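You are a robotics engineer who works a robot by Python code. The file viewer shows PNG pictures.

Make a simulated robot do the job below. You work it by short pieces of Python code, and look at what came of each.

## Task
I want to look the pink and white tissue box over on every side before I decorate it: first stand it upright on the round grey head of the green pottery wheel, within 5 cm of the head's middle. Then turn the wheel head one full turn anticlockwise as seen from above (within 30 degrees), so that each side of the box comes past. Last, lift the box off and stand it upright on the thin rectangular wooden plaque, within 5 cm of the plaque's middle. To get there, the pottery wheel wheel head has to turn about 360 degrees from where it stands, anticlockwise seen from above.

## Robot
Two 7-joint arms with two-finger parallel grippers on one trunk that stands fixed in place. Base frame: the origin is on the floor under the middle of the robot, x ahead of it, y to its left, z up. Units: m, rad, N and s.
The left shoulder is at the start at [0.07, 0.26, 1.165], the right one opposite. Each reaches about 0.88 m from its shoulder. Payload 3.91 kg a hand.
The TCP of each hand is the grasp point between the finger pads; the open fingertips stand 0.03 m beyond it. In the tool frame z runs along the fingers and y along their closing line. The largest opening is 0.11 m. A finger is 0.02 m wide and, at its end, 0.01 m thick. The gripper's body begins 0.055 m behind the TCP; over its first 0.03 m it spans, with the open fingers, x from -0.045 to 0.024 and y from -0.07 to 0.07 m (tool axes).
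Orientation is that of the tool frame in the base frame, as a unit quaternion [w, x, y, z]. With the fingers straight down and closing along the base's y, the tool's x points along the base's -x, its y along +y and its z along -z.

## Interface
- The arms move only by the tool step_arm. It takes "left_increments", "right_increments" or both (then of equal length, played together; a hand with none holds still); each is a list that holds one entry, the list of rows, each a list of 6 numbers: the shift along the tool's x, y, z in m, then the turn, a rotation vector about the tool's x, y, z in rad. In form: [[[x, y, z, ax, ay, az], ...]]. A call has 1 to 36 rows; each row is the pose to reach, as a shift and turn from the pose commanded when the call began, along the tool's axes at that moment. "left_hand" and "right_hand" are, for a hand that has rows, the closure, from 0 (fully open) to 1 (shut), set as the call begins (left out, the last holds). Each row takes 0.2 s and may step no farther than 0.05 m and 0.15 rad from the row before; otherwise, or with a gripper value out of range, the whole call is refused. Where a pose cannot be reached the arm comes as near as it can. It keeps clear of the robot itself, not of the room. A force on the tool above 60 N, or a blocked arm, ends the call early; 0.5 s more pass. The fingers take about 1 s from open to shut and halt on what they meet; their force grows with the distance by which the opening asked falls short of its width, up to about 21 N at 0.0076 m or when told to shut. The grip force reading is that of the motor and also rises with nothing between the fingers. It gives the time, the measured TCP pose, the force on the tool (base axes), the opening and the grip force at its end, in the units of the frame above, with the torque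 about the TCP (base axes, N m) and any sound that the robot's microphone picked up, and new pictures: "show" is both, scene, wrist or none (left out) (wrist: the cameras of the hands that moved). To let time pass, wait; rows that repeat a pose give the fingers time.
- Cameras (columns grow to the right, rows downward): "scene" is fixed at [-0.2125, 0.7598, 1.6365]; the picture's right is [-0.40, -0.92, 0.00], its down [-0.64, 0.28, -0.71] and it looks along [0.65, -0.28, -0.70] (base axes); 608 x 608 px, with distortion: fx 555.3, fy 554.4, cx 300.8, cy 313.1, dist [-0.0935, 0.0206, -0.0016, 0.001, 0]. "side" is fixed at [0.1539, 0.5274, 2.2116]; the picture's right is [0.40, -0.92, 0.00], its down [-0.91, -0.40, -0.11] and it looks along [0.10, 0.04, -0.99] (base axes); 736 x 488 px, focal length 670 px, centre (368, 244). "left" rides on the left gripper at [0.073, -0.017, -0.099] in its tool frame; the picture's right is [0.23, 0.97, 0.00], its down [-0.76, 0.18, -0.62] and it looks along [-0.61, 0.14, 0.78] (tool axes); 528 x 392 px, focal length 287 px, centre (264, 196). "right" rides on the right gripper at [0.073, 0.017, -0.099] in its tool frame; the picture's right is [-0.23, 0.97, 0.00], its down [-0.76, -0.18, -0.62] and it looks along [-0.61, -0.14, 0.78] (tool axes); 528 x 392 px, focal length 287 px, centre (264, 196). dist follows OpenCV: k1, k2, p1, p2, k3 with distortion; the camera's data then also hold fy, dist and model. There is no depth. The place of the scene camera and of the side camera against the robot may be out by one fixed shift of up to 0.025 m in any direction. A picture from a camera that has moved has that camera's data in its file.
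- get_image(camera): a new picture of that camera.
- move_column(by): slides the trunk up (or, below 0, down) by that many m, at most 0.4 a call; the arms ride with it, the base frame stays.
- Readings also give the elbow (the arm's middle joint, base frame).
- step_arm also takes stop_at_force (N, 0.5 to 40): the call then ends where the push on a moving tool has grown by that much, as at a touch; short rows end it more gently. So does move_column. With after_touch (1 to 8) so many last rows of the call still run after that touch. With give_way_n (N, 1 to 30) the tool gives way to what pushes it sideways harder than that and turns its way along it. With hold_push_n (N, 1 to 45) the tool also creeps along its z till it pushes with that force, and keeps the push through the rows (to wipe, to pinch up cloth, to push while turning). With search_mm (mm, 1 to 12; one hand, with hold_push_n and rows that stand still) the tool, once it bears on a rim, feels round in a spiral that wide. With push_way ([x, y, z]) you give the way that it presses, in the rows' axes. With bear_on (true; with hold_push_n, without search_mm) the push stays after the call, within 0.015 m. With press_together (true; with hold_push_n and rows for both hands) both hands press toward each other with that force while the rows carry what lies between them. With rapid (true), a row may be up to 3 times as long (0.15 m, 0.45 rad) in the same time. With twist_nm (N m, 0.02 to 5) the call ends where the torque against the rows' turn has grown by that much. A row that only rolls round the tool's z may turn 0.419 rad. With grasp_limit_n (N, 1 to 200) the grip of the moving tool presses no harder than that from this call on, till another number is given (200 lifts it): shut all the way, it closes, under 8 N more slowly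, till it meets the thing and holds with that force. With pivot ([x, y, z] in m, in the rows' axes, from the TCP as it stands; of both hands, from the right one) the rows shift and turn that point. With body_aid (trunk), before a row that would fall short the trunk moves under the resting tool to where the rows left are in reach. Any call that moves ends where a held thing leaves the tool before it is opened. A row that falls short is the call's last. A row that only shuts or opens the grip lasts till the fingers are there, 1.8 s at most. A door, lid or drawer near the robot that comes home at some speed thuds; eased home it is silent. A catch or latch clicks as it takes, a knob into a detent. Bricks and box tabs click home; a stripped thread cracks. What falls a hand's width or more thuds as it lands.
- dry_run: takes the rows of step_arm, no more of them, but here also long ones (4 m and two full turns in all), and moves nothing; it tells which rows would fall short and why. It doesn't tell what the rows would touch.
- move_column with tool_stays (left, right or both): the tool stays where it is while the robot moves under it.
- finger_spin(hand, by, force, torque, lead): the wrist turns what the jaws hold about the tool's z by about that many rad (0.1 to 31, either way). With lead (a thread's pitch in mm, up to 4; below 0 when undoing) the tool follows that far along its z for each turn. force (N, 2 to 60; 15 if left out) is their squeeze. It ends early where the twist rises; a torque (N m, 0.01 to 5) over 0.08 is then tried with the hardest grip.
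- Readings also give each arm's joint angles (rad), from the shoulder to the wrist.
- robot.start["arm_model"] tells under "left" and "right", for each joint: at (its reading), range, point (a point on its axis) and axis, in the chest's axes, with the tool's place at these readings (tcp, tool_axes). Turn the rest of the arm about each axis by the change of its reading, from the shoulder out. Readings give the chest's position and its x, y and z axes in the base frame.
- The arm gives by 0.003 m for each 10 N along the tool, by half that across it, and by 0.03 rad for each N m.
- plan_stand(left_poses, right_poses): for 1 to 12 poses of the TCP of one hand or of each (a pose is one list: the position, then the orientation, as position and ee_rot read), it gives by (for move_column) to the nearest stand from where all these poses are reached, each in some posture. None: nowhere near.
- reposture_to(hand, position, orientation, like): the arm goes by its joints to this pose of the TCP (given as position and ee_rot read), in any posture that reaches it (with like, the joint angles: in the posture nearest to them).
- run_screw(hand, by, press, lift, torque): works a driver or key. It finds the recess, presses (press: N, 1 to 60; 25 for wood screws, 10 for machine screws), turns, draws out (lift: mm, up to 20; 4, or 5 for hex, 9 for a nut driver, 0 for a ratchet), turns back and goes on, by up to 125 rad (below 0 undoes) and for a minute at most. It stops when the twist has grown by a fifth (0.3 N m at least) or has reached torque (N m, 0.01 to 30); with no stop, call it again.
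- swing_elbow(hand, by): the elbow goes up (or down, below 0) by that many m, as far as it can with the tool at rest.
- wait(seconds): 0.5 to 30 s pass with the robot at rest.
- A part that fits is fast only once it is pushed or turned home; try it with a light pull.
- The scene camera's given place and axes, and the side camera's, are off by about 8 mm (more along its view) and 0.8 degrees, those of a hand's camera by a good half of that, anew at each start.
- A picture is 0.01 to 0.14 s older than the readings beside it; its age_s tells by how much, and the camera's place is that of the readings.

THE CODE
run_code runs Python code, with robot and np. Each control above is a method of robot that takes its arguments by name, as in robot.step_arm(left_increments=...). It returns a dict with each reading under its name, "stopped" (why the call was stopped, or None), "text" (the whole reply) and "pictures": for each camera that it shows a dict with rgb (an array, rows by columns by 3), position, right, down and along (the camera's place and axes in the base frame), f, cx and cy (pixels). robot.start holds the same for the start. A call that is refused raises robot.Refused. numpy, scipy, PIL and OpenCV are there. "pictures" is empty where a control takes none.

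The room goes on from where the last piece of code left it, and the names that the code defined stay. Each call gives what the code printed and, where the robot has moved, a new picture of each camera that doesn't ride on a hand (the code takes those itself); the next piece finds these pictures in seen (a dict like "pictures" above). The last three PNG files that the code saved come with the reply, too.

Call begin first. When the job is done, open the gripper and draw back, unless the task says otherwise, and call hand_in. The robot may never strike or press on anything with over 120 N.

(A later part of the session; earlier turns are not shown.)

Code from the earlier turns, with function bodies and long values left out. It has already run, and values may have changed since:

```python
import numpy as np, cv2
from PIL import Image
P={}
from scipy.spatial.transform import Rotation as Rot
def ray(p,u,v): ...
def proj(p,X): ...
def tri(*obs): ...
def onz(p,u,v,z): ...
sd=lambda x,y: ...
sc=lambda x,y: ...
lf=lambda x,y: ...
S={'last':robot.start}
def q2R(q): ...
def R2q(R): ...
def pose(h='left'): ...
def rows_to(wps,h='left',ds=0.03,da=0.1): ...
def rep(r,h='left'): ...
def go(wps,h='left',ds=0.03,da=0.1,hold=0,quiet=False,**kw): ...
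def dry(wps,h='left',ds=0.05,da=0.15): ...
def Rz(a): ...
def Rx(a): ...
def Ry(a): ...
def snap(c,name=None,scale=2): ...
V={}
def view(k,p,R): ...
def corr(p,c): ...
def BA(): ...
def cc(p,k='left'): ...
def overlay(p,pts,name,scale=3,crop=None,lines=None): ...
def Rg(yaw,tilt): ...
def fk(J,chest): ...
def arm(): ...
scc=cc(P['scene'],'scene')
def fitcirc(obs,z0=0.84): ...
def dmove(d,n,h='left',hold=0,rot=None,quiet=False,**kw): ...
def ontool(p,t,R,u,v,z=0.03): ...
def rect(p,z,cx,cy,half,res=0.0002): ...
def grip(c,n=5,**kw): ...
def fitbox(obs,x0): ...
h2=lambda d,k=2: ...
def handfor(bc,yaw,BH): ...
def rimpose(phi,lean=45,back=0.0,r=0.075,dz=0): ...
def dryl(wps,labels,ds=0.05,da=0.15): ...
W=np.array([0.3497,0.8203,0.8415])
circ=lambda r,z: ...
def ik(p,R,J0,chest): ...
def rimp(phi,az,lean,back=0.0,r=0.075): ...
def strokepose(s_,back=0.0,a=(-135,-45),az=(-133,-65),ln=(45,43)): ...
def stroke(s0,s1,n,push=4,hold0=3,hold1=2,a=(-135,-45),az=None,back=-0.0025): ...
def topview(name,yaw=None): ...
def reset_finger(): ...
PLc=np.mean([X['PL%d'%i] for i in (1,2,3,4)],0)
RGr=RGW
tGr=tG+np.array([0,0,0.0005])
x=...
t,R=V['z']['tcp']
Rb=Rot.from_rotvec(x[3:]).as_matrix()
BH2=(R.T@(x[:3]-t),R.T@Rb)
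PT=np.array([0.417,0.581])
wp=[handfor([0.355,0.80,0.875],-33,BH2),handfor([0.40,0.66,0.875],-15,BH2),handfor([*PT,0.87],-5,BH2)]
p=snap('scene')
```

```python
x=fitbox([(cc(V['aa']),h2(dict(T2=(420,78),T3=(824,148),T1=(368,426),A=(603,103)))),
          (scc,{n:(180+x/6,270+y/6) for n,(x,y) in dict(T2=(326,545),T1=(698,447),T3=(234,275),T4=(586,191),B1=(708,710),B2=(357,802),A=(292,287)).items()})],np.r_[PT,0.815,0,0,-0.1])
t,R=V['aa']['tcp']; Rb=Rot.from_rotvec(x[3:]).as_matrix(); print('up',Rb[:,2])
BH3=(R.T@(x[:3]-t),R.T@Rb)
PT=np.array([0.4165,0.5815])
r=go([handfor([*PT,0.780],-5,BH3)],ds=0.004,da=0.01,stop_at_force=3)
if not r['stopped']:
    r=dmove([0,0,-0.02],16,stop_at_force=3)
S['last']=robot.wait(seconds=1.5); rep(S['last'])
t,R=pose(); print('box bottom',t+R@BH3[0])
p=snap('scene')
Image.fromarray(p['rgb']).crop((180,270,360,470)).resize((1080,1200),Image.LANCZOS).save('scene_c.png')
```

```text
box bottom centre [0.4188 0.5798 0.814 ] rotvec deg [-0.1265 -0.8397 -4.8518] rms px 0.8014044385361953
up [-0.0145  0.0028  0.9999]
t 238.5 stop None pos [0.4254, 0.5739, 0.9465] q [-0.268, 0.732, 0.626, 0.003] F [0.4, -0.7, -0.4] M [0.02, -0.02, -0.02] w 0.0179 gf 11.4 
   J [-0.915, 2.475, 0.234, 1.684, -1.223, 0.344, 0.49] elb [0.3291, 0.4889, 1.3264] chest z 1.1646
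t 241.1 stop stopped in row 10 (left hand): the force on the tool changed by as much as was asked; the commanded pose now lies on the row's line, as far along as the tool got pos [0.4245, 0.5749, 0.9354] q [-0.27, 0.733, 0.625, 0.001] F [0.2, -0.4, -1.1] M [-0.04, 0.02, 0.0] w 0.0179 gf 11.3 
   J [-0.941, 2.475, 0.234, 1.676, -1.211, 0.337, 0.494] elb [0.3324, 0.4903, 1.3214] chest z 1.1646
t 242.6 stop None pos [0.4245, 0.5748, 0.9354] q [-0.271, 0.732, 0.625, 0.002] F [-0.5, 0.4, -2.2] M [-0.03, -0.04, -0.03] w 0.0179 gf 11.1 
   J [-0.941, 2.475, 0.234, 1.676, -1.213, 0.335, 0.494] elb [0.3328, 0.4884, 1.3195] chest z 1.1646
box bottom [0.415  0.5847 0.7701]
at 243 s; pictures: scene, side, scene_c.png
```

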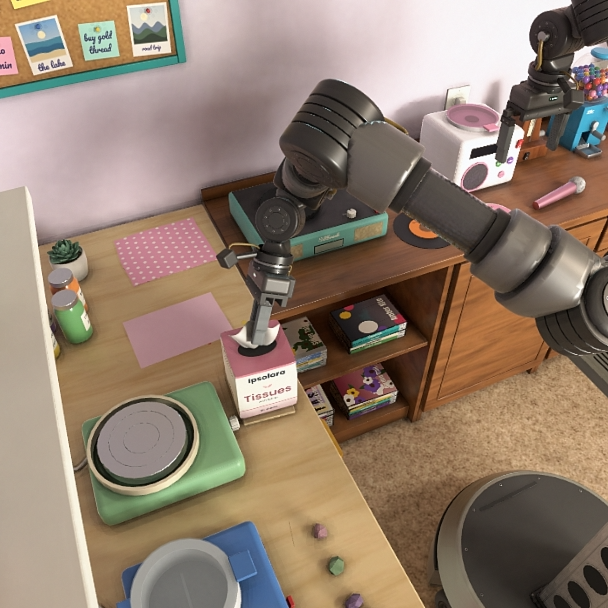

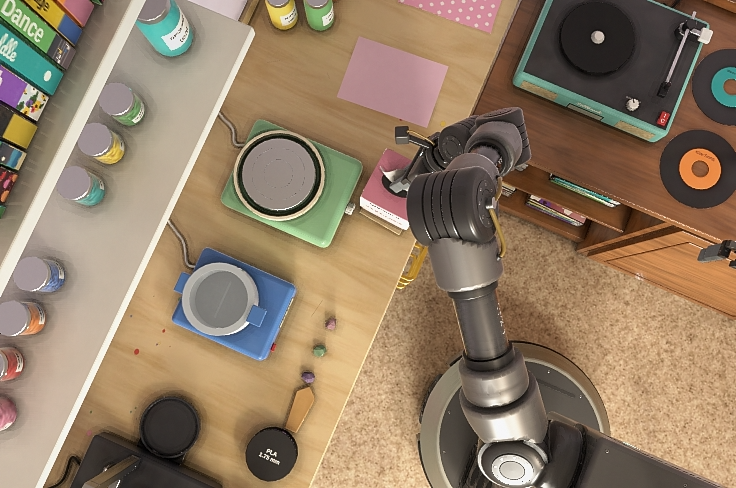

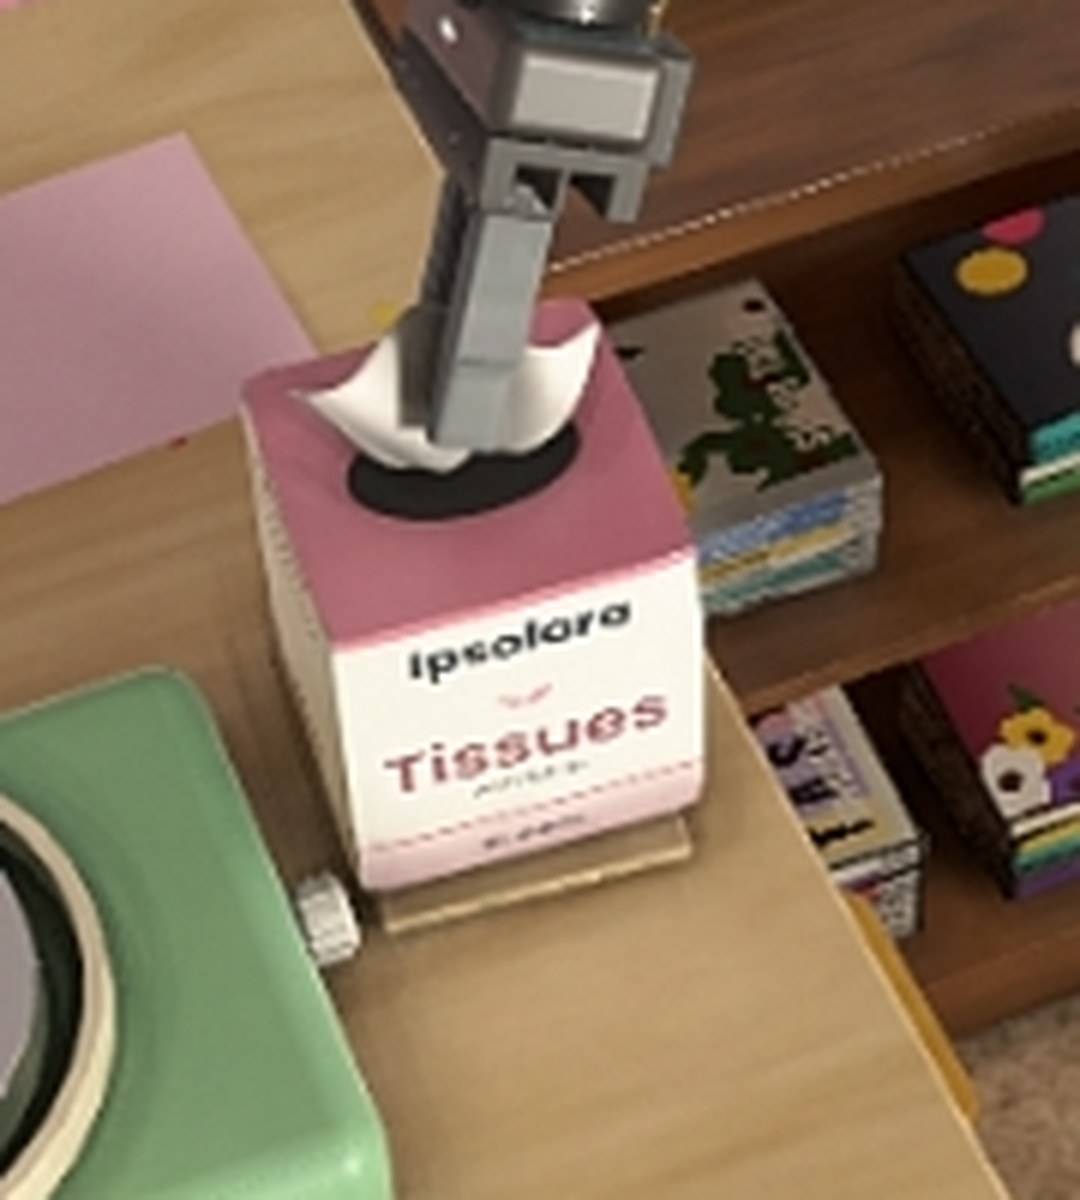

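```python
for i in range(5):
    dmove([0,0,-0.0008],2,hold=1,quiet=True); S['last']=robot.wait(seconds=1.5); rep(S['last'])
    if S['last']['left_force'][2]>0.4: break
if S['last']['left_force'][2]>0.0:
    grip(0.79,3); grip(0.70,3)
    snap('left','i1.png',2)
    t,R=pose()
    dry([(t-0.07*R[:,2],R)],ds=0.01)
    r=dmove(-0.07*R[:,2],14,hold=1)
S['last']=robot.wait(seconds=0.5); rep(S['last'])
V['ab']=snap('left','i2.png',2); V['ab']['tcp']=pose()
p=snap('scene')
Image.fromarray(p['rgb']).crop((180,270,360,470)).resize((1080,1200),Image.LANCZOS).save('scene_c.png')
```

```text
t 244.8 stop None pos [0.4252, 0.5745, 0.9369] q [-0.27, 0.733, 0.624, 0.001] F [-1.1, 1.5, 0.6] M [-0.03, -0.08, 0.02] w 0.0179 gf 11.1 
   J [-0.941, 2.475, 0.236, 1.677, -1.211, 0.333, 0.497] elb [0.3326, 0.4908, 1.3208] chest z 1.1658
t 245.8 stop None pos [0.4235, 0.5745, 0.9357] q [-0.27, 0.733, 0.624, 0.001] F [-0.1, 0.4, 0.3] M [0.0, 0.01, 0.04] w 0.0228 gf 0.1 
   J [-0.942, 2.473, 0.234, 1.677, -1.211, 0.333, 0.497] elb [0.3307, 0.4855, 1.321] chest z 1.1658
t 246.8 stop None pos [0.4245, 0.5738, 0.9346] q [-0.271, 0.732, 0.625, 0.002] F [-0.2, 0.0, 0.3] M [-0.03, 0.01, 0.0] w 0.033 gf 0.1 
   J [-0.942, 2.473, 0.236, 1.681, -1.211, 0.332, 0.499] elb [0.3307, 0.4855, 1.321] chest z 1.1658
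every row is in reach
t 249.9 stop None pos [0.4494, 0.5465, 0.9952] q [-0.27, 0.733, 0.625, 0.002] F [0.0, 0.2, -0.1] M [-0.01, 0.02, 0.05] w 0.033 gf 0.0 
   J [-0.859, 2.571, 0.258, 1.646, -1.286, 0.466, 0.463] elb [0.3336, 0.4566, 1.3549] chest z 1.1658
t 250.4 stop None pos [0.4493, 0.5466, 0.9949] q [-0.271, 0.733, 0.624, 0.002] F [-0.3, -0.4, 0.6] M [-0.01, 0.0, 0.01] w 0.033 gf 0.1 
   J [-0.86, 2.571, 0.258, 1.646, -1.286, 0.466, 0.463] elb [0.3336, 0.4566, 1.3549] chest z 1.1658
at 250 s; pictures: scene, side, i1.png, i2.png, scene_c.png
```

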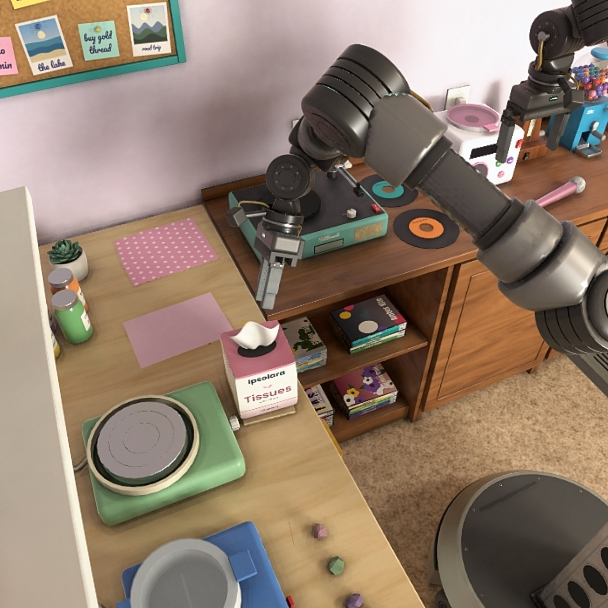

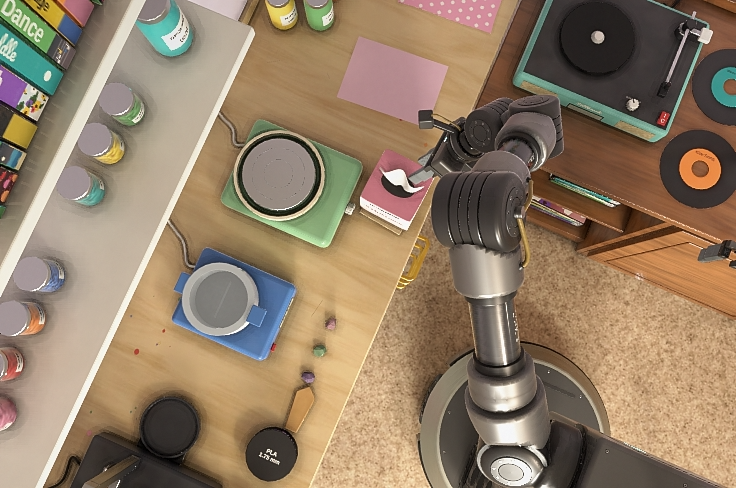

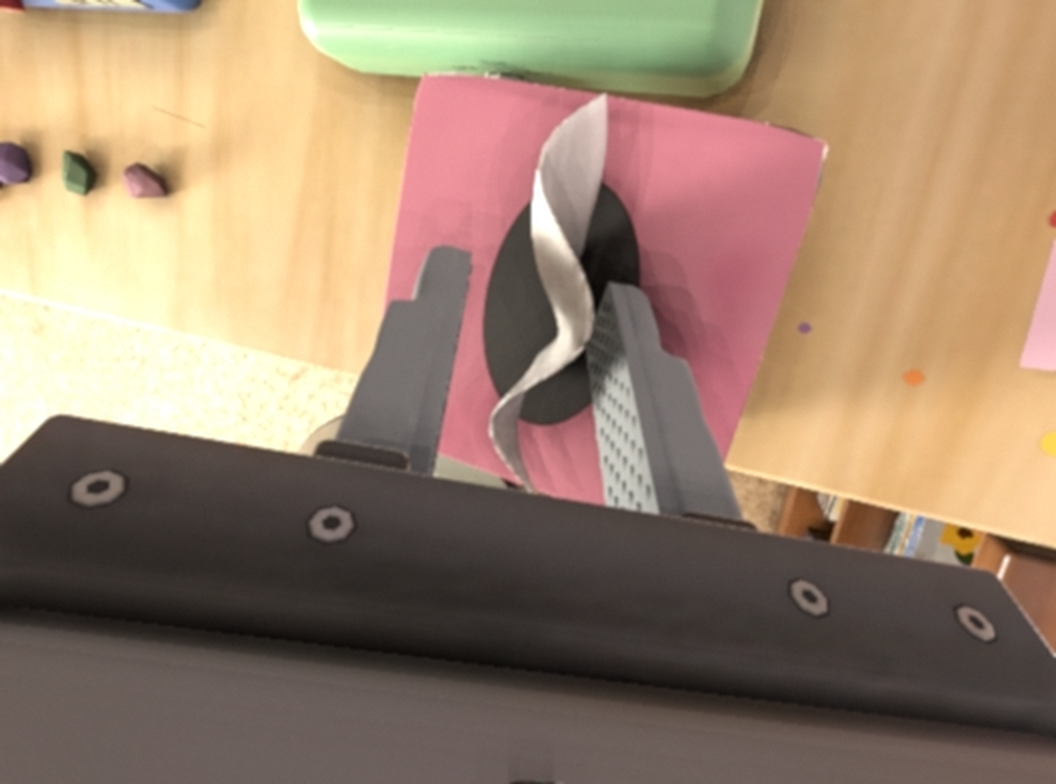

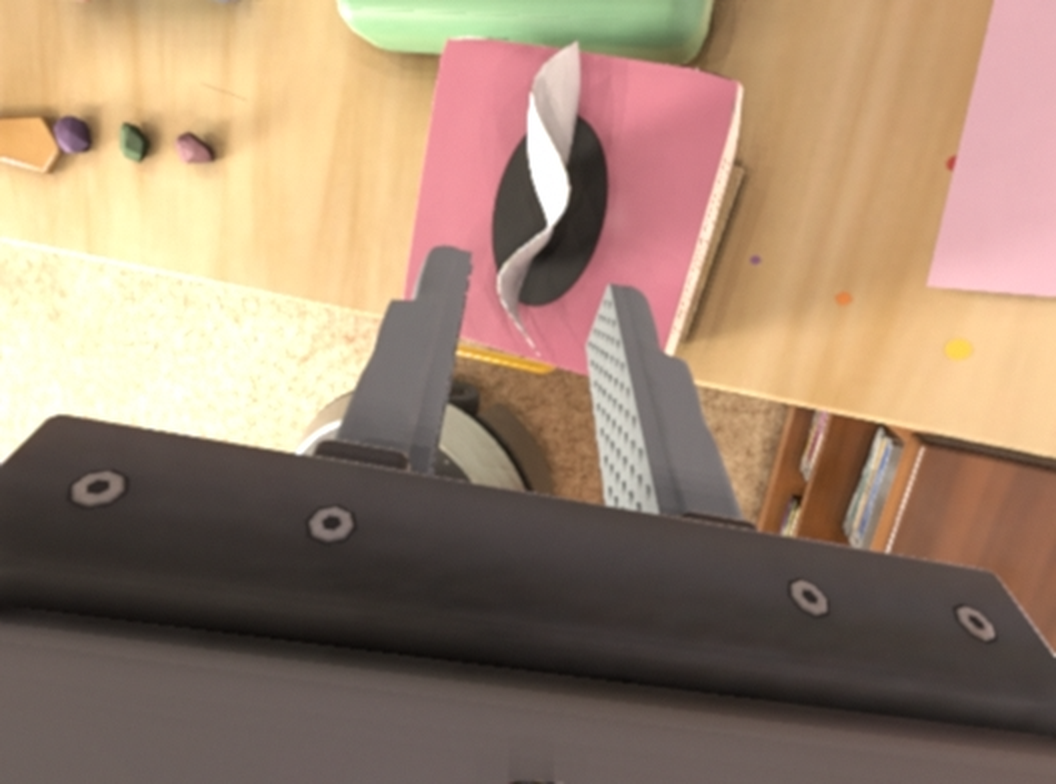

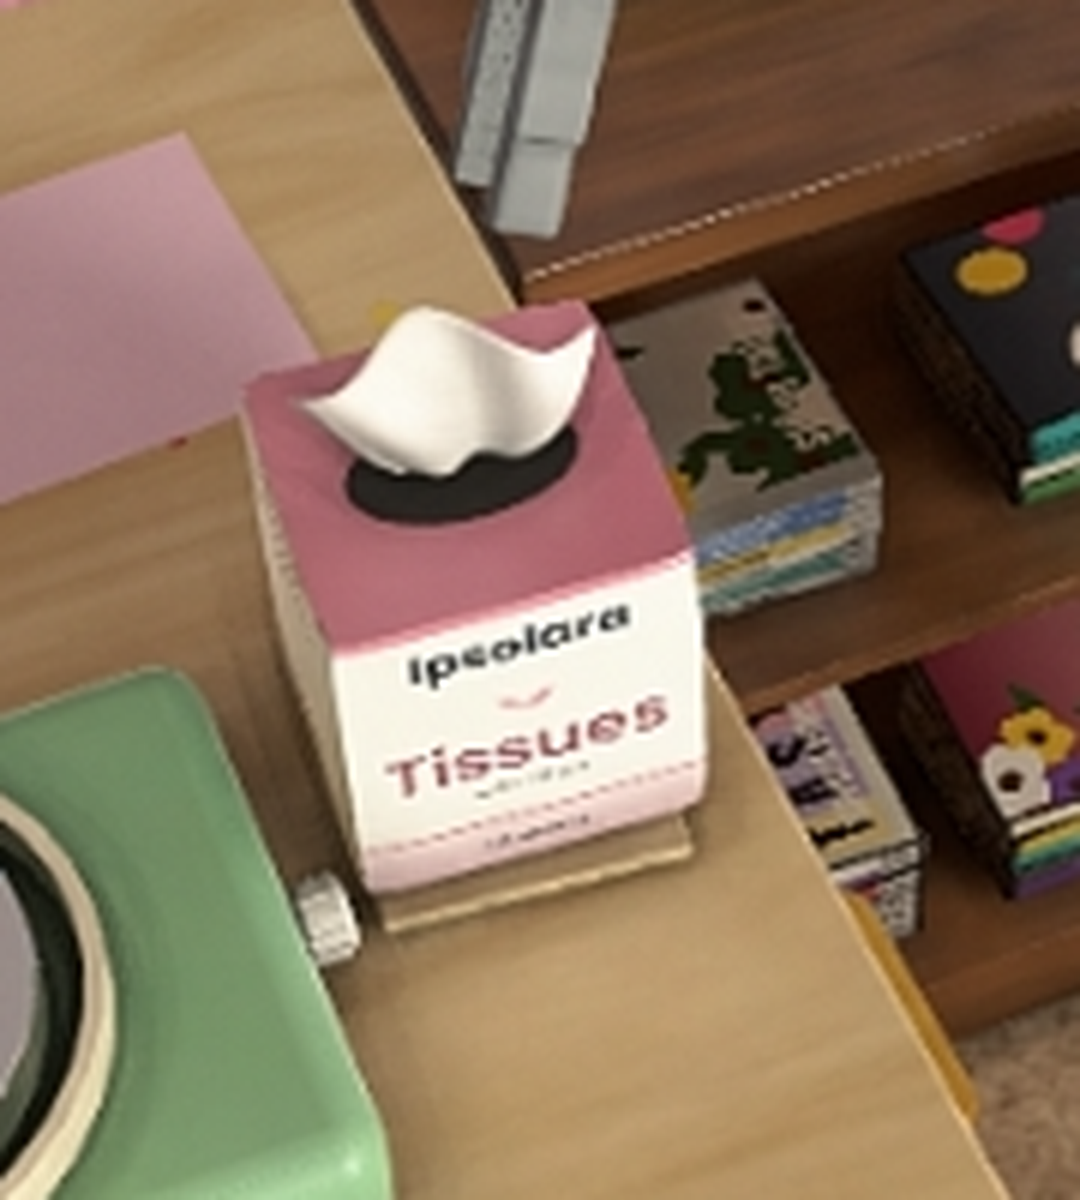

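```python
x=fitbox([(cc(V['ab']),h2(dict(T2=(447,39),T3=(738,82),A=(577,41)))),
          (scc,{n:(180+x/6,270+y/6) for n,(x,y) in dict(T2=(333,655),T1=(692,555),T3=(242,388),T4=(582,299),B1=(704,804),B2=(367,895),A=(293,402)).items()})],np.r_[PT,0.77,0,0,-0.1])
print('offset from plaque middle',x[:2]-PLc[:2],'up',Rot.from_rotvec(x[3:]).as_matrix()[:,2])
wp=[([0.44,0.52,1.06],Ry(8)@Rg(0,10)),([0.40,0.43,1.10],Rg(20,0))]
d=dry(wp,ds=0.02,da=0.08)
go(wp,ds=0.015,da=0.06,hold=1)
grip(0,6)
S['last']=robot.wait(seconds=2)
a=snap('side'); b=snap('scene')
Image.fromarray(np.vstack([P['side']['rgb'],a['rgb']])).save('cmp_side.png')
Image.fromarray(np.hstack([P['scene']['rgb'],b['rgb']])).save('cmp_scene.png')
```

```text
box bottom centre [0.4151 0.5824 0.7708] rotvec deg [-0.713  -0.2007 -4.8967] rms px 0.6526791766852534
offset from plaque middle [ 0.0025 -0.0021] up [-0.003   0.0126  0.9999]
every row is in reach
t 253.8 stop None pos [0.397, 0.4303, 1.1008] q [0.002, 0.575, 0.818, -0.001] F [0.3, 0.0, 0.0] M [-0.02, -0.07, -0.03] w 0.033 gf 0.0 
   J [-0.316, 2.279, 0.466, 2.11, -1.225, 0.59, 1.274] elb [0.1765, 0.539, 1.4026] chest z 1.1662
t 256.0 stop None pos [0.3967, 0.4303, 1.1007] q [0.003, 0.574, 0.819, -0.003] F [-0.3, -0.9, -0.2] M [0.01, -0.01, 0.01] w 0.1099 gf 0.0 
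   J [-0.316, 2.278, 0.466, 2.11, -1.223, 0.59, 1.274] elb [0.1765, 0.539, 1.4026] chest z 1.1663
at 258 s; pictures: scene, side, cmp_side.png, cmp_scene.png
```

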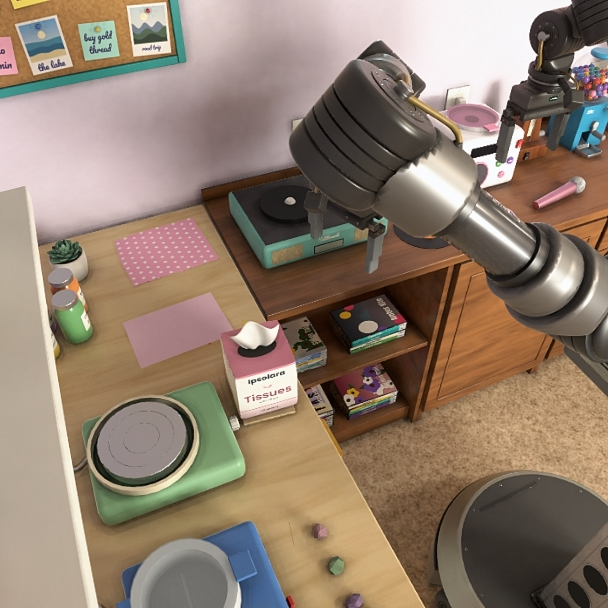

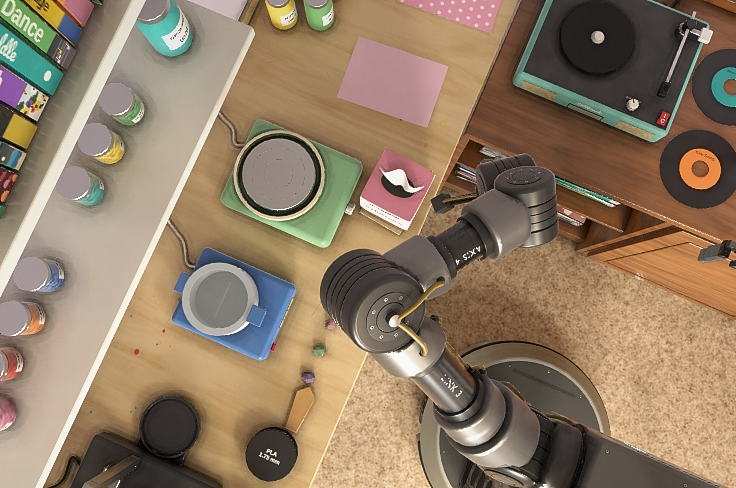

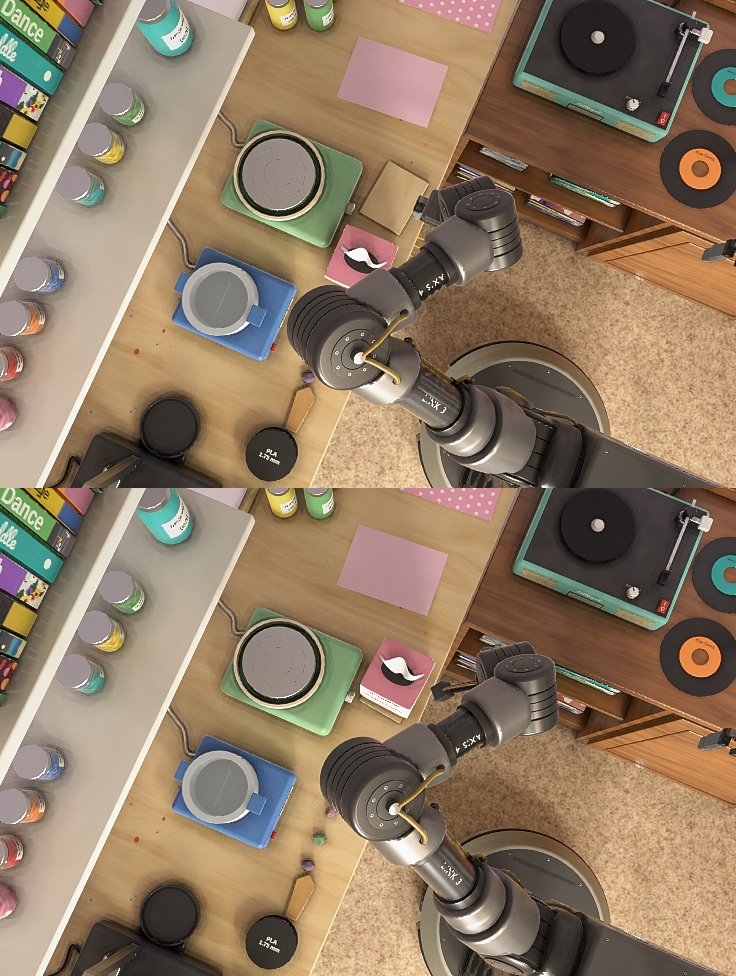

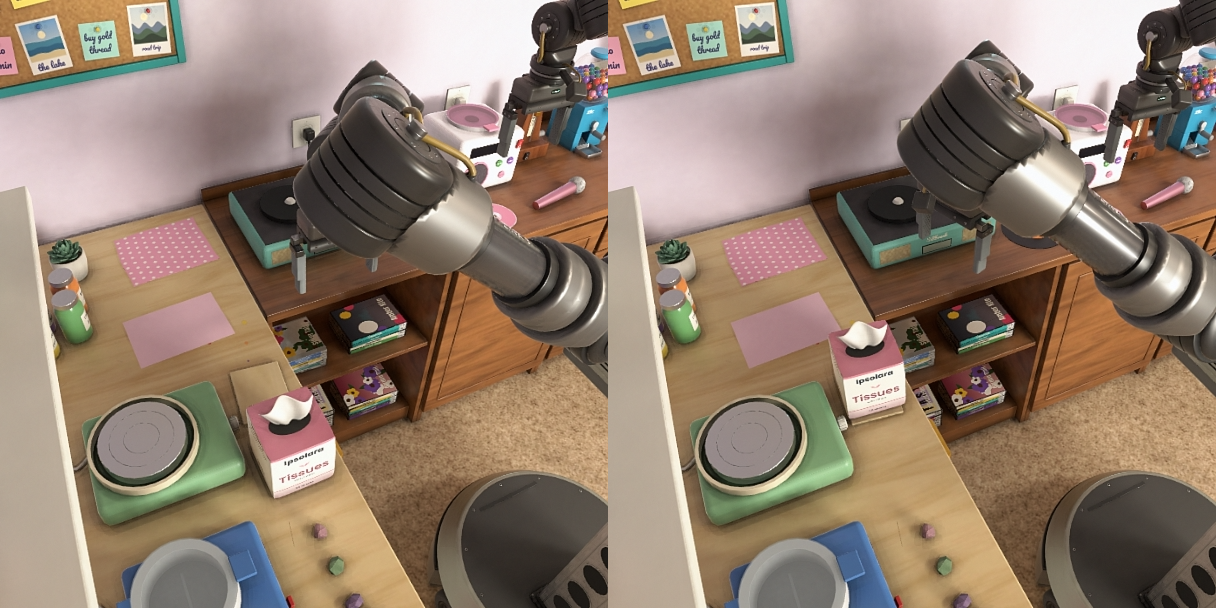

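Request:
hand_in()

```text
Handed in.
```

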